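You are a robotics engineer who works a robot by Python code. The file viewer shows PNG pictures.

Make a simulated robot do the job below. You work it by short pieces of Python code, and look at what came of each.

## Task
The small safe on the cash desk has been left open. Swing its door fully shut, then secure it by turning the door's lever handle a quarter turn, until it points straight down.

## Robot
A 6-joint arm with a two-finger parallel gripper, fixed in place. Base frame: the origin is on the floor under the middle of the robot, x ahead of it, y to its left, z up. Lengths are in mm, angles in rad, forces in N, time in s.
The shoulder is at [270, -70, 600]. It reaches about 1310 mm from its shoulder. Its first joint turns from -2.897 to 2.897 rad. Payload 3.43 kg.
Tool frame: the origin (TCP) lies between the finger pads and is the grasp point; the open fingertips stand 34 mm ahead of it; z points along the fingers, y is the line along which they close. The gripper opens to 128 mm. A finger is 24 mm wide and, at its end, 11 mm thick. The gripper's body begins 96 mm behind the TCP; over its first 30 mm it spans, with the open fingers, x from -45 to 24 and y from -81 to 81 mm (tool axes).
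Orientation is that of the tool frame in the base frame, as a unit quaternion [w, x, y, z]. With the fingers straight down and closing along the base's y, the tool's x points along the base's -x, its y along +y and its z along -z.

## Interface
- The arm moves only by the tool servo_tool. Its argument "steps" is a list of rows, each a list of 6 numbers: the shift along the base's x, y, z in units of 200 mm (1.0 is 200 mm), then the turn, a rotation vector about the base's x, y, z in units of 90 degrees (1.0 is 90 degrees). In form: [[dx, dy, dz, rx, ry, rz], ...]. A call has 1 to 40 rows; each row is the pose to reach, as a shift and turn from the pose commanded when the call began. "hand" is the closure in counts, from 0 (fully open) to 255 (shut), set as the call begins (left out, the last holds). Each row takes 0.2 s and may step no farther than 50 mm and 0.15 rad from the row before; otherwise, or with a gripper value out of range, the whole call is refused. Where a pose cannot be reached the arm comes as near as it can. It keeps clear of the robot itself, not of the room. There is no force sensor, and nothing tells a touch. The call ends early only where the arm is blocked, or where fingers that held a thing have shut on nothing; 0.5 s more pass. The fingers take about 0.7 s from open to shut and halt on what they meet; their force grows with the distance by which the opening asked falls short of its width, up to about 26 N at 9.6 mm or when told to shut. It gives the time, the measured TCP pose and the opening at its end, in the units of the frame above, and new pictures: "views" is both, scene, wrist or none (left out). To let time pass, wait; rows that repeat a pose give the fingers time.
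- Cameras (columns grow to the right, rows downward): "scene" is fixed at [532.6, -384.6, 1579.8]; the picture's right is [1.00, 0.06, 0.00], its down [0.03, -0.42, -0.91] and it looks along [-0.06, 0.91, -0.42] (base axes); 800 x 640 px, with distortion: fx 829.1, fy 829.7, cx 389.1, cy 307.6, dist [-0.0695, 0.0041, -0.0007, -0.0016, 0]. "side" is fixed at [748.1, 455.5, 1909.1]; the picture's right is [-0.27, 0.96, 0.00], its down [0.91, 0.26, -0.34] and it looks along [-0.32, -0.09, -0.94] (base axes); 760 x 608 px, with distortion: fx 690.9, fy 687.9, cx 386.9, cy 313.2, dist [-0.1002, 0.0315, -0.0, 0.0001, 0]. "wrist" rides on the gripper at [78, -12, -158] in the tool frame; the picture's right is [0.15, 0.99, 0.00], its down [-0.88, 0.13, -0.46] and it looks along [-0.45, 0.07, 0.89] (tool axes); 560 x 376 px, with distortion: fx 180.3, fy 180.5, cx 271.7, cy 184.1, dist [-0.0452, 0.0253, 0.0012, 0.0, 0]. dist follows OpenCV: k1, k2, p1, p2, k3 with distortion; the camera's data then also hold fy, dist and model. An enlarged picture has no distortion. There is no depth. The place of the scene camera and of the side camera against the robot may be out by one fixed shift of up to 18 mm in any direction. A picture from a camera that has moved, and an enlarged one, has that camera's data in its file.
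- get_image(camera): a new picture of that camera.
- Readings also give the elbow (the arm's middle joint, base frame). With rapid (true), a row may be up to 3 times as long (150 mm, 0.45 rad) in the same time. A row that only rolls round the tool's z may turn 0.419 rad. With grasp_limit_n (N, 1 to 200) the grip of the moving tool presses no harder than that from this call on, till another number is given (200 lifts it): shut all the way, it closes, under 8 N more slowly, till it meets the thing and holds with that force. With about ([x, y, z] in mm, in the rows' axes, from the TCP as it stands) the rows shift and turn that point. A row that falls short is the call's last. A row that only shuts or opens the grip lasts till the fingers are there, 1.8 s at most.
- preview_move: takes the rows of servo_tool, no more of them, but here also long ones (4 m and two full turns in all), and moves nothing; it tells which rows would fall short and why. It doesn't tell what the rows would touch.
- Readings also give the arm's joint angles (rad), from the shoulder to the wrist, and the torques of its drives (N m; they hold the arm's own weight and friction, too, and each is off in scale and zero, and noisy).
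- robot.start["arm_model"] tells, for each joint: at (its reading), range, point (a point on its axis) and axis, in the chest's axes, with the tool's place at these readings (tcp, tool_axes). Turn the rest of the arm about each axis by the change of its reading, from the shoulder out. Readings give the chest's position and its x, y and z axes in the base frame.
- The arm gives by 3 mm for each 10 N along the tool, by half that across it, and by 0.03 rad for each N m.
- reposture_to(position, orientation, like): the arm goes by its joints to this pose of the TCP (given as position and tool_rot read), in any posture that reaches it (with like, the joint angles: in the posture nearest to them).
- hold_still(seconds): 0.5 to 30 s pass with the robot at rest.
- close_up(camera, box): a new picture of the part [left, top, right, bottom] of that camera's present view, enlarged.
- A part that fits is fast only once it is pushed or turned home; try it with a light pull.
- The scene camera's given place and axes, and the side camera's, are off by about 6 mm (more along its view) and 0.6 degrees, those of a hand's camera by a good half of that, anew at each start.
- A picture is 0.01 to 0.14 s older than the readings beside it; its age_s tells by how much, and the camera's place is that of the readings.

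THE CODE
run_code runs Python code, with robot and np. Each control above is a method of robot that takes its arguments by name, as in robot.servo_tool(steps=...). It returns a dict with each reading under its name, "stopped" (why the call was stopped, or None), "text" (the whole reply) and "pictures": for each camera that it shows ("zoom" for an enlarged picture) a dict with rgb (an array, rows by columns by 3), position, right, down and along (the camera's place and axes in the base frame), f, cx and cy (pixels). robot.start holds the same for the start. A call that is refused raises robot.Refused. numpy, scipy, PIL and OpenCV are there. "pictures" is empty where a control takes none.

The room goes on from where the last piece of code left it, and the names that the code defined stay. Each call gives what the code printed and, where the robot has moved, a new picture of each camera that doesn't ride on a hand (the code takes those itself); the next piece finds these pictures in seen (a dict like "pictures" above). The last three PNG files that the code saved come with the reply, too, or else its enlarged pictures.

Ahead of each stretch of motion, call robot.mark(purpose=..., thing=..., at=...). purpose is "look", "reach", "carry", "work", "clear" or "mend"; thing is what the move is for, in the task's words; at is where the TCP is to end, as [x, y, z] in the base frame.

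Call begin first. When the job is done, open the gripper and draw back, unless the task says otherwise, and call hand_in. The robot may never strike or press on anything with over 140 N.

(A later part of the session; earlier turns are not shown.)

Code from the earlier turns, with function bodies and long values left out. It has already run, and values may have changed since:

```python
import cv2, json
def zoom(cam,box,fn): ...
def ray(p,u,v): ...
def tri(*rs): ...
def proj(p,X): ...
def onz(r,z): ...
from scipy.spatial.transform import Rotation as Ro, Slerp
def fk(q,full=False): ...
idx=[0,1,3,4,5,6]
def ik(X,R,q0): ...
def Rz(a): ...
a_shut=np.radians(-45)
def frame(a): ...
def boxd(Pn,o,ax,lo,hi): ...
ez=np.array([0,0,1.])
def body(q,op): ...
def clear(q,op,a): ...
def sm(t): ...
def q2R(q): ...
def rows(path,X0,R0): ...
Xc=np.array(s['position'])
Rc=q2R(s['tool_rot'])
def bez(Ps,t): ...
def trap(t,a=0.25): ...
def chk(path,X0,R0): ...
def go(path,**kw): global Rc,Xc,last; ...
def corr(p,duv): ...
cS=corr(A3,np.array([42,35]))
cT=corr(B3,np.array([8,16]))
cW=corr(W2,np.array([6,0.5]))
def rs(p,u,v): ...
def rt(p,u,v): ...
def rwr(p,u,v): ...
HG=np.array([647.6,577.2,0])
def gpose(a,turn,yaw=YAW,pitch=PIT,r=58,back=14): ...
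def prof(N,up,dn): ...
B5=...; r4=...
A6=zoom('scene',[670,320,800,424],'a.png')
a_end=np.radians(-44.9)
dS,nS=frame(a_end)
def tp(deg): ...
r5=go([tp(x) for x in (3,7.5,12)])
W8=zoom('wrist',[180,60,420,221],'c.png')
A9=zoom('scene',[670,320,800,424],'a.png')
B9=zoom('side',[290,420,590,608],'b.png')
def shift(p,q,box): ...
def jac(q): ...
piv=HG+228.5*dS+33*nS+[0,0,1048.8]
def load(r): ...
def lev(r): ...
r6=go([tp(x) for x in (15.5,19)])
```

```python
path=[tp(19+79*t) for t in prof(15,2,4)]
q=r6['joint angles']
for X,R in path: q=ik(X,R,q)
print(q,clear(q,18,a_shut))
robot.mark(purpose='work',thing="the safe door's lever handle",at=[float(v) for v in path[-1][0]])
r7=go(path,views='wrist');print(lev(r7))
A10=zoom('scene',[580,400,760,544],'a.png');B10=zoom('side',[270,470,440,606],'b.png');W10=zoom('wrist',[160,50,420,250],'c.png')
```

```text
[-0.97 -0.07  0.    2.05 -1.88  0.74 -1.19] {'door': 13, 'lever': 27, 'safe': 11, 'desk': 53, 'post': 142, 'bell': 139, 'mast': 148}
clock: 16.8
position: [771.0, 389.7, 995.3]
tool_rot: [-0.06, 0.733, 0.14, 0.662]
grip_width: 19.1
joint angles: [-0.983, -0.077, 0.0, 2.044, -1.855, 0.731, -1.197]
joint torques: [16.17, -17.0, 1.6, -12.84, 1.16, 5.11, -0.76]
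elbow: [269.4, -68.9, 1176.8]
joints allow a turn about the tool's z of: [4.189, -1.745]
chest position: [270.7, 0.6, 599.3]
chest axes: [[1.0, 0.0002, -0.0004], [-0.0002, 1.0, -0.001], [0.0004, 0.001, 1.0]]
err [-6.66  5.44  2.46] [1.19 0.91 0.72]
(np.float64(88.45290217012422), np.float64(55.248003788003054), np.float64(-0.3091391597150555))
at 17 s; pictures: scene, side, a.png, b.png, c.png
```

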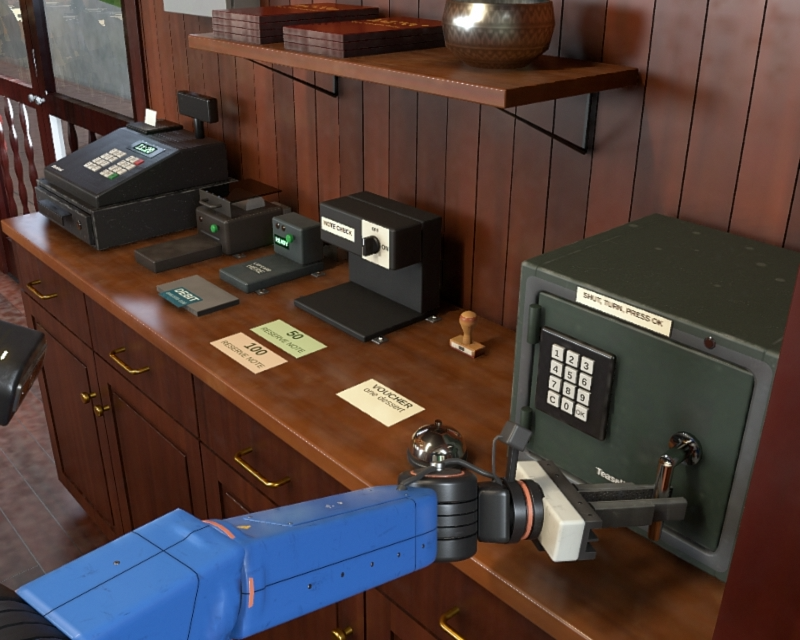

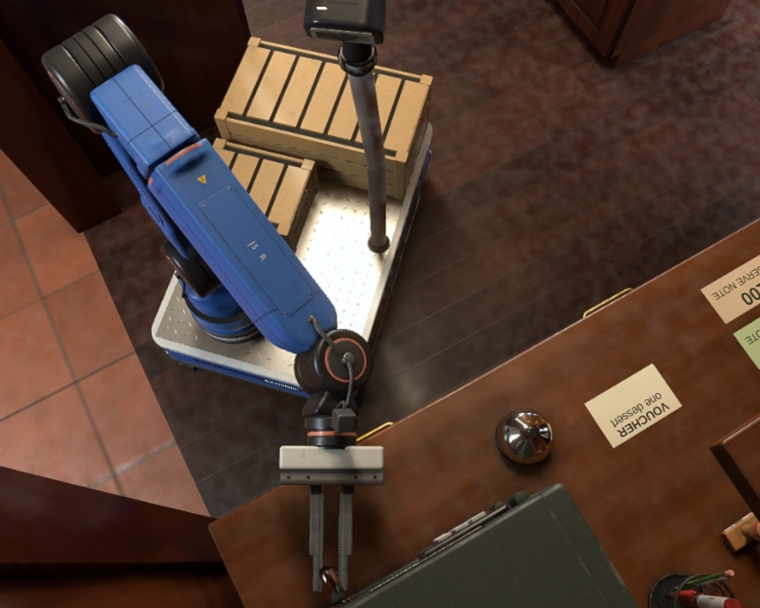

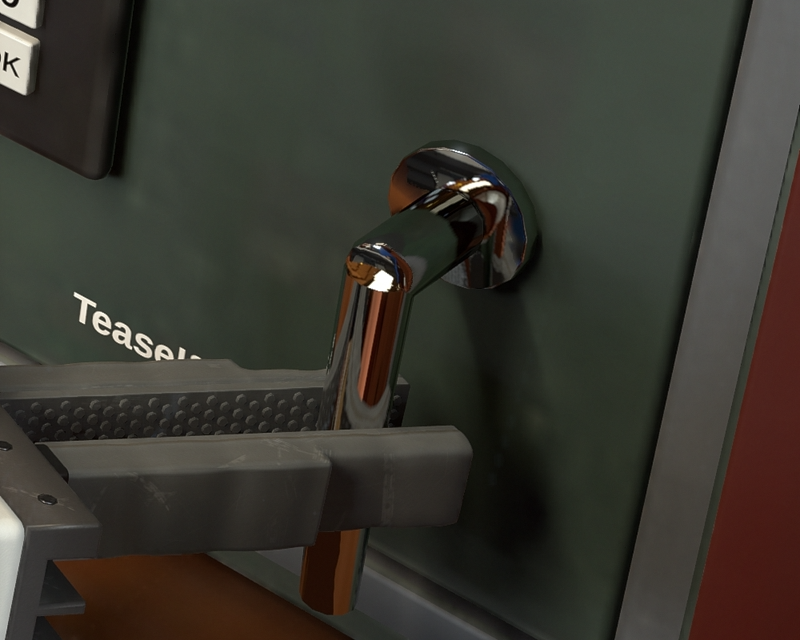

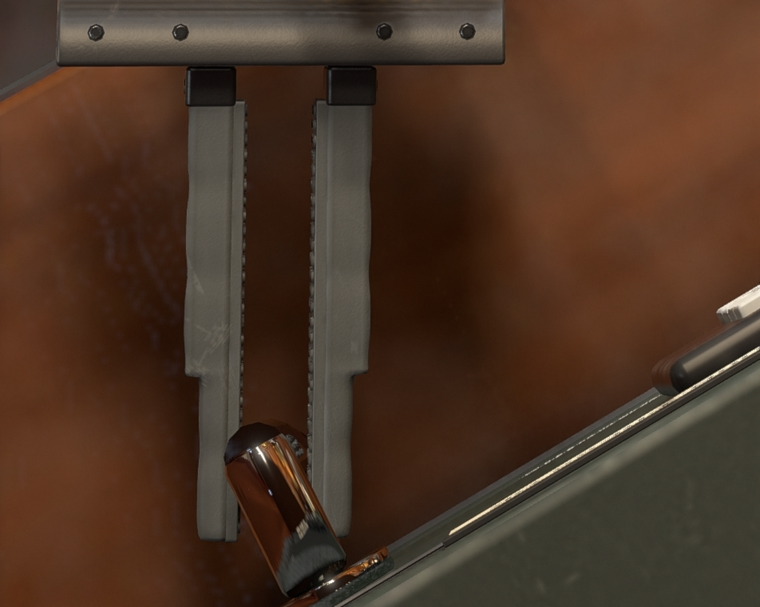

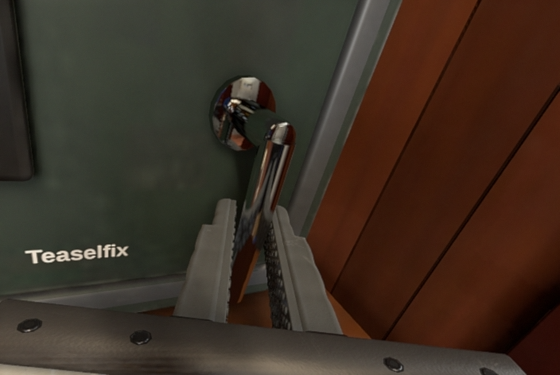

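```python
def onplane(r,off):
    o,d=r;return o+d*((HG+off*nS-o)@nS)/(d@nS)
top=onplane(rs(A10,377,285),34.3);bot=onplane(rs(A10,328,597),32.7)
v=bot-top;print(top,bot,np.degrees(np.arctan2(-v[2],-v@dS)))
e1=onplane(rs(A10,750,0),-6);e2=onplane(rs(A10,613,640),-6);v=e2-e1;print('door edge',np.degrees(np.arctan2(-v[2],-v@dS)))
for t in(86,88,90,92):
    print(t,proj(A10,top-1.6*nS-106*(np.cos(np.radians(t))*dS+np.sin(np.radians(t))*ez)-cS))
```

```text
[ 784.83  392.03 1042.88] [786.3  392.82 940.27] 90.2681374572203
door edge 90.10669565612714
86 [300.76 591.56]
88 [312.59 598.97]
90 [324.56 606.06]
92 [336.66 612.8 ]
at 17 s; pictures: none, as the robot has not moved
```

```python
Xr=np.array(r7['position']);Rr=tp(92)[1];Xr=Xr+1.0*nS
print('finger to door',[round((Xr+Rr@[x,-(19+11),34]-HG)@nS+6.5,1) for x in(-12,12)])
Xe=Xr-120*Rr[:,2]+25*nS+[0,0,15]
path=[(bez([Xr,Xr-70*Rr[:,2],Xe],t),Rr) for t in prof(8,3,3)]
q=r7['joint angles']
for X,R in path: q=ik(X,R,q)
print(q,clear(q,38,a_shut))
robot.mark(purpose='clear',thing="the safe door's lever handle",at=[float(v) for v in Xe])
r8=go([(Xr,Rr)],hand=179)
if r8['grip_width']>30:
    r9=go(path,views='both')
A11=zoom('scene',[580,400,760,544],'a.png');A12=zoom('scene',[670,320,800,424],'b.png');B11=zoom('side',[290,420,590,608],'c.png')
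```

```text
finger to door [np.float64(11.2), np.float64(7.6)]
[-1.21 -0.28  0.    2.13 -1.59  0.91 -1.37] {'door': 138, 'lever': 88, 'safe': 136, 'desk': 122, 'post': 200, 'bell': 179, 'mast': 116}
clock: 17.6
position: [769.5, 388.2, 996.9]
tool_rot: [-0.082, 0.754, 0.115, 0.642]
grip_width: 38.3
joint angles: [-0.984, -0.082, 0.0, 2.021, -1.758, 0.707, -1.216]
joint torques: [-1.39, -18.23, 1.55, -17.07, -0.88, 0.28, 0.15]
elbow: [268.6, -74.1, 1174.8]
joints allow a turn about the tool's z of: [4.189, -1.745]
chest position: [271.2, 0.1, 598.1]
chest axes: [[1.0, -0.0003, -0.0013], [0.0003, 1.0, 0.0], [0.0013, 0.0, 1.0]]
err [-0.79 -0.79  1.6 ] [0.27 0.43 0.08]
clock: 20.2
position: [637.4, 337.9, 1031.0]
tool_rot: [-0.08, 0.753, 0.118, 0.642]
grip_width: 38.3
joint angles: [-1.211, -0.284, 0.0, 2.131, -1.576, 0.916, -1.379]
joint torques: [-1.39, -7.96, 1.68, -17.35, -1.12, 0.14, 0.07]
elbow: [230.6, -180.7, 1163.2]
joints allow a turn about the tool's z of: [4.363, -1.571]
chest position: [270.9, 0.1, 598.2]
chest axes: [[1.0, 0.0, -0.0012], [0.0, 1.0, 0.0004], [0.0012, -0.0004, 1.0]]
err [-1.22 -1.1   1.87] [-0.12  0.3   0.21]
at 20 s; pictures: scene, side, a.png, b.png, c.png
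```

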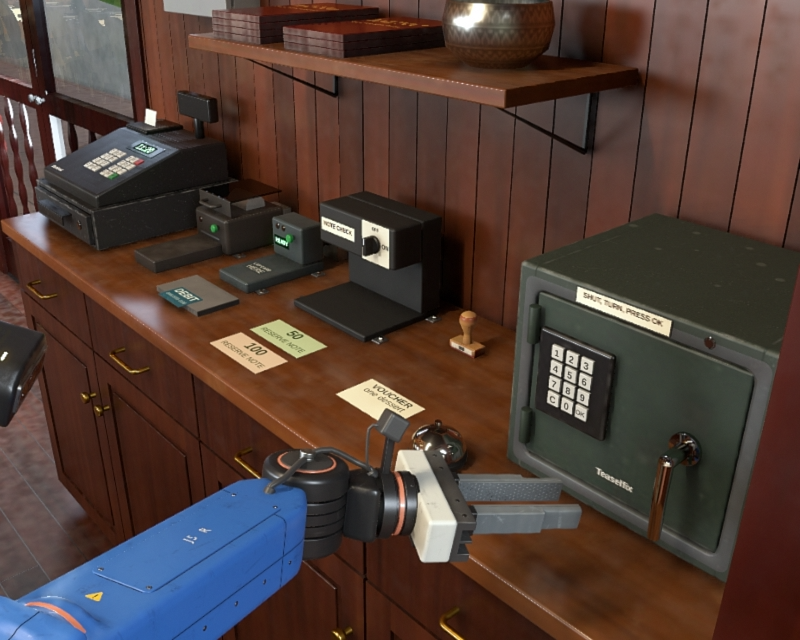

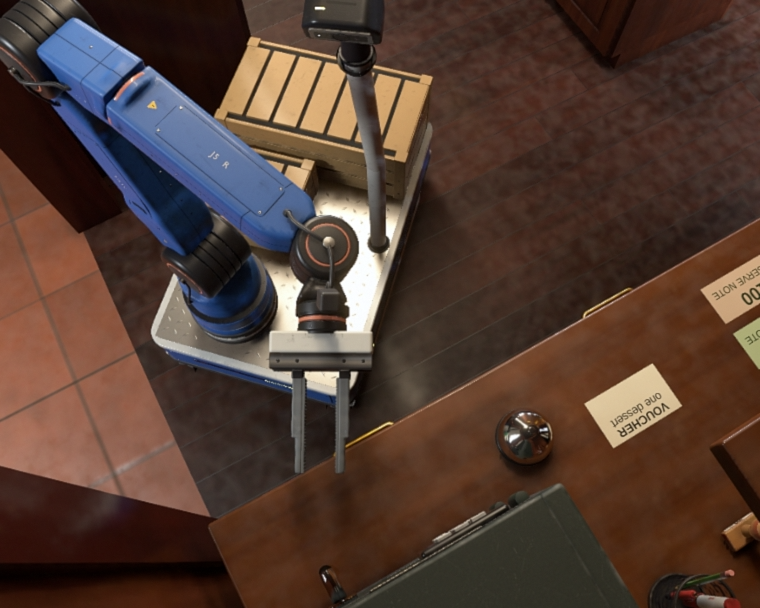

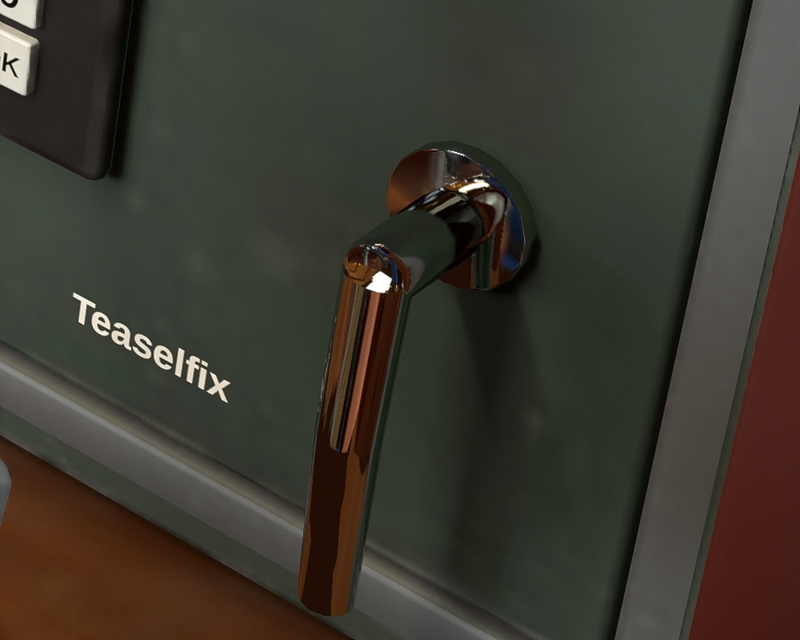

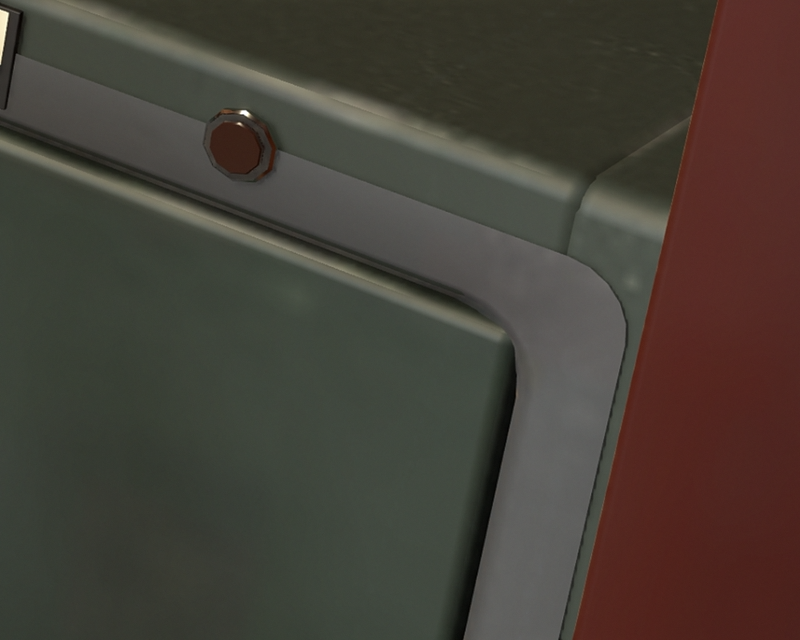

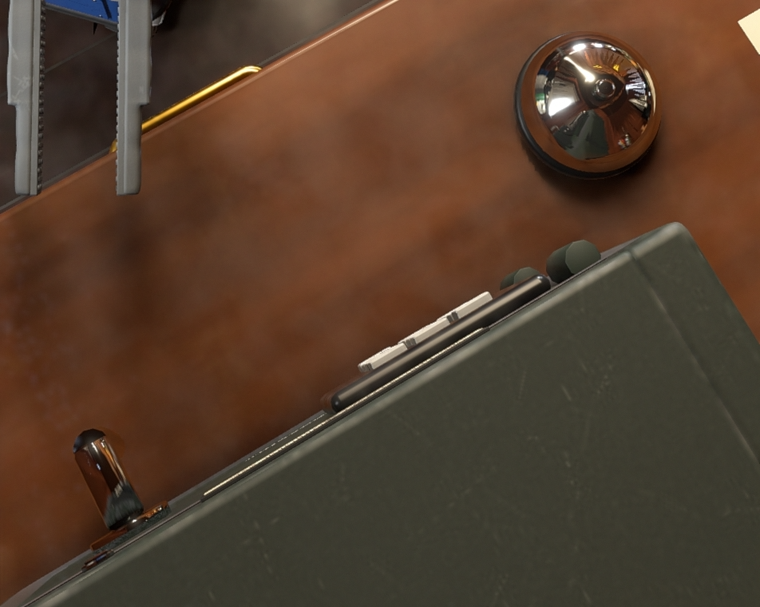

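Request:
hand_in()

```text
Handed in.
```

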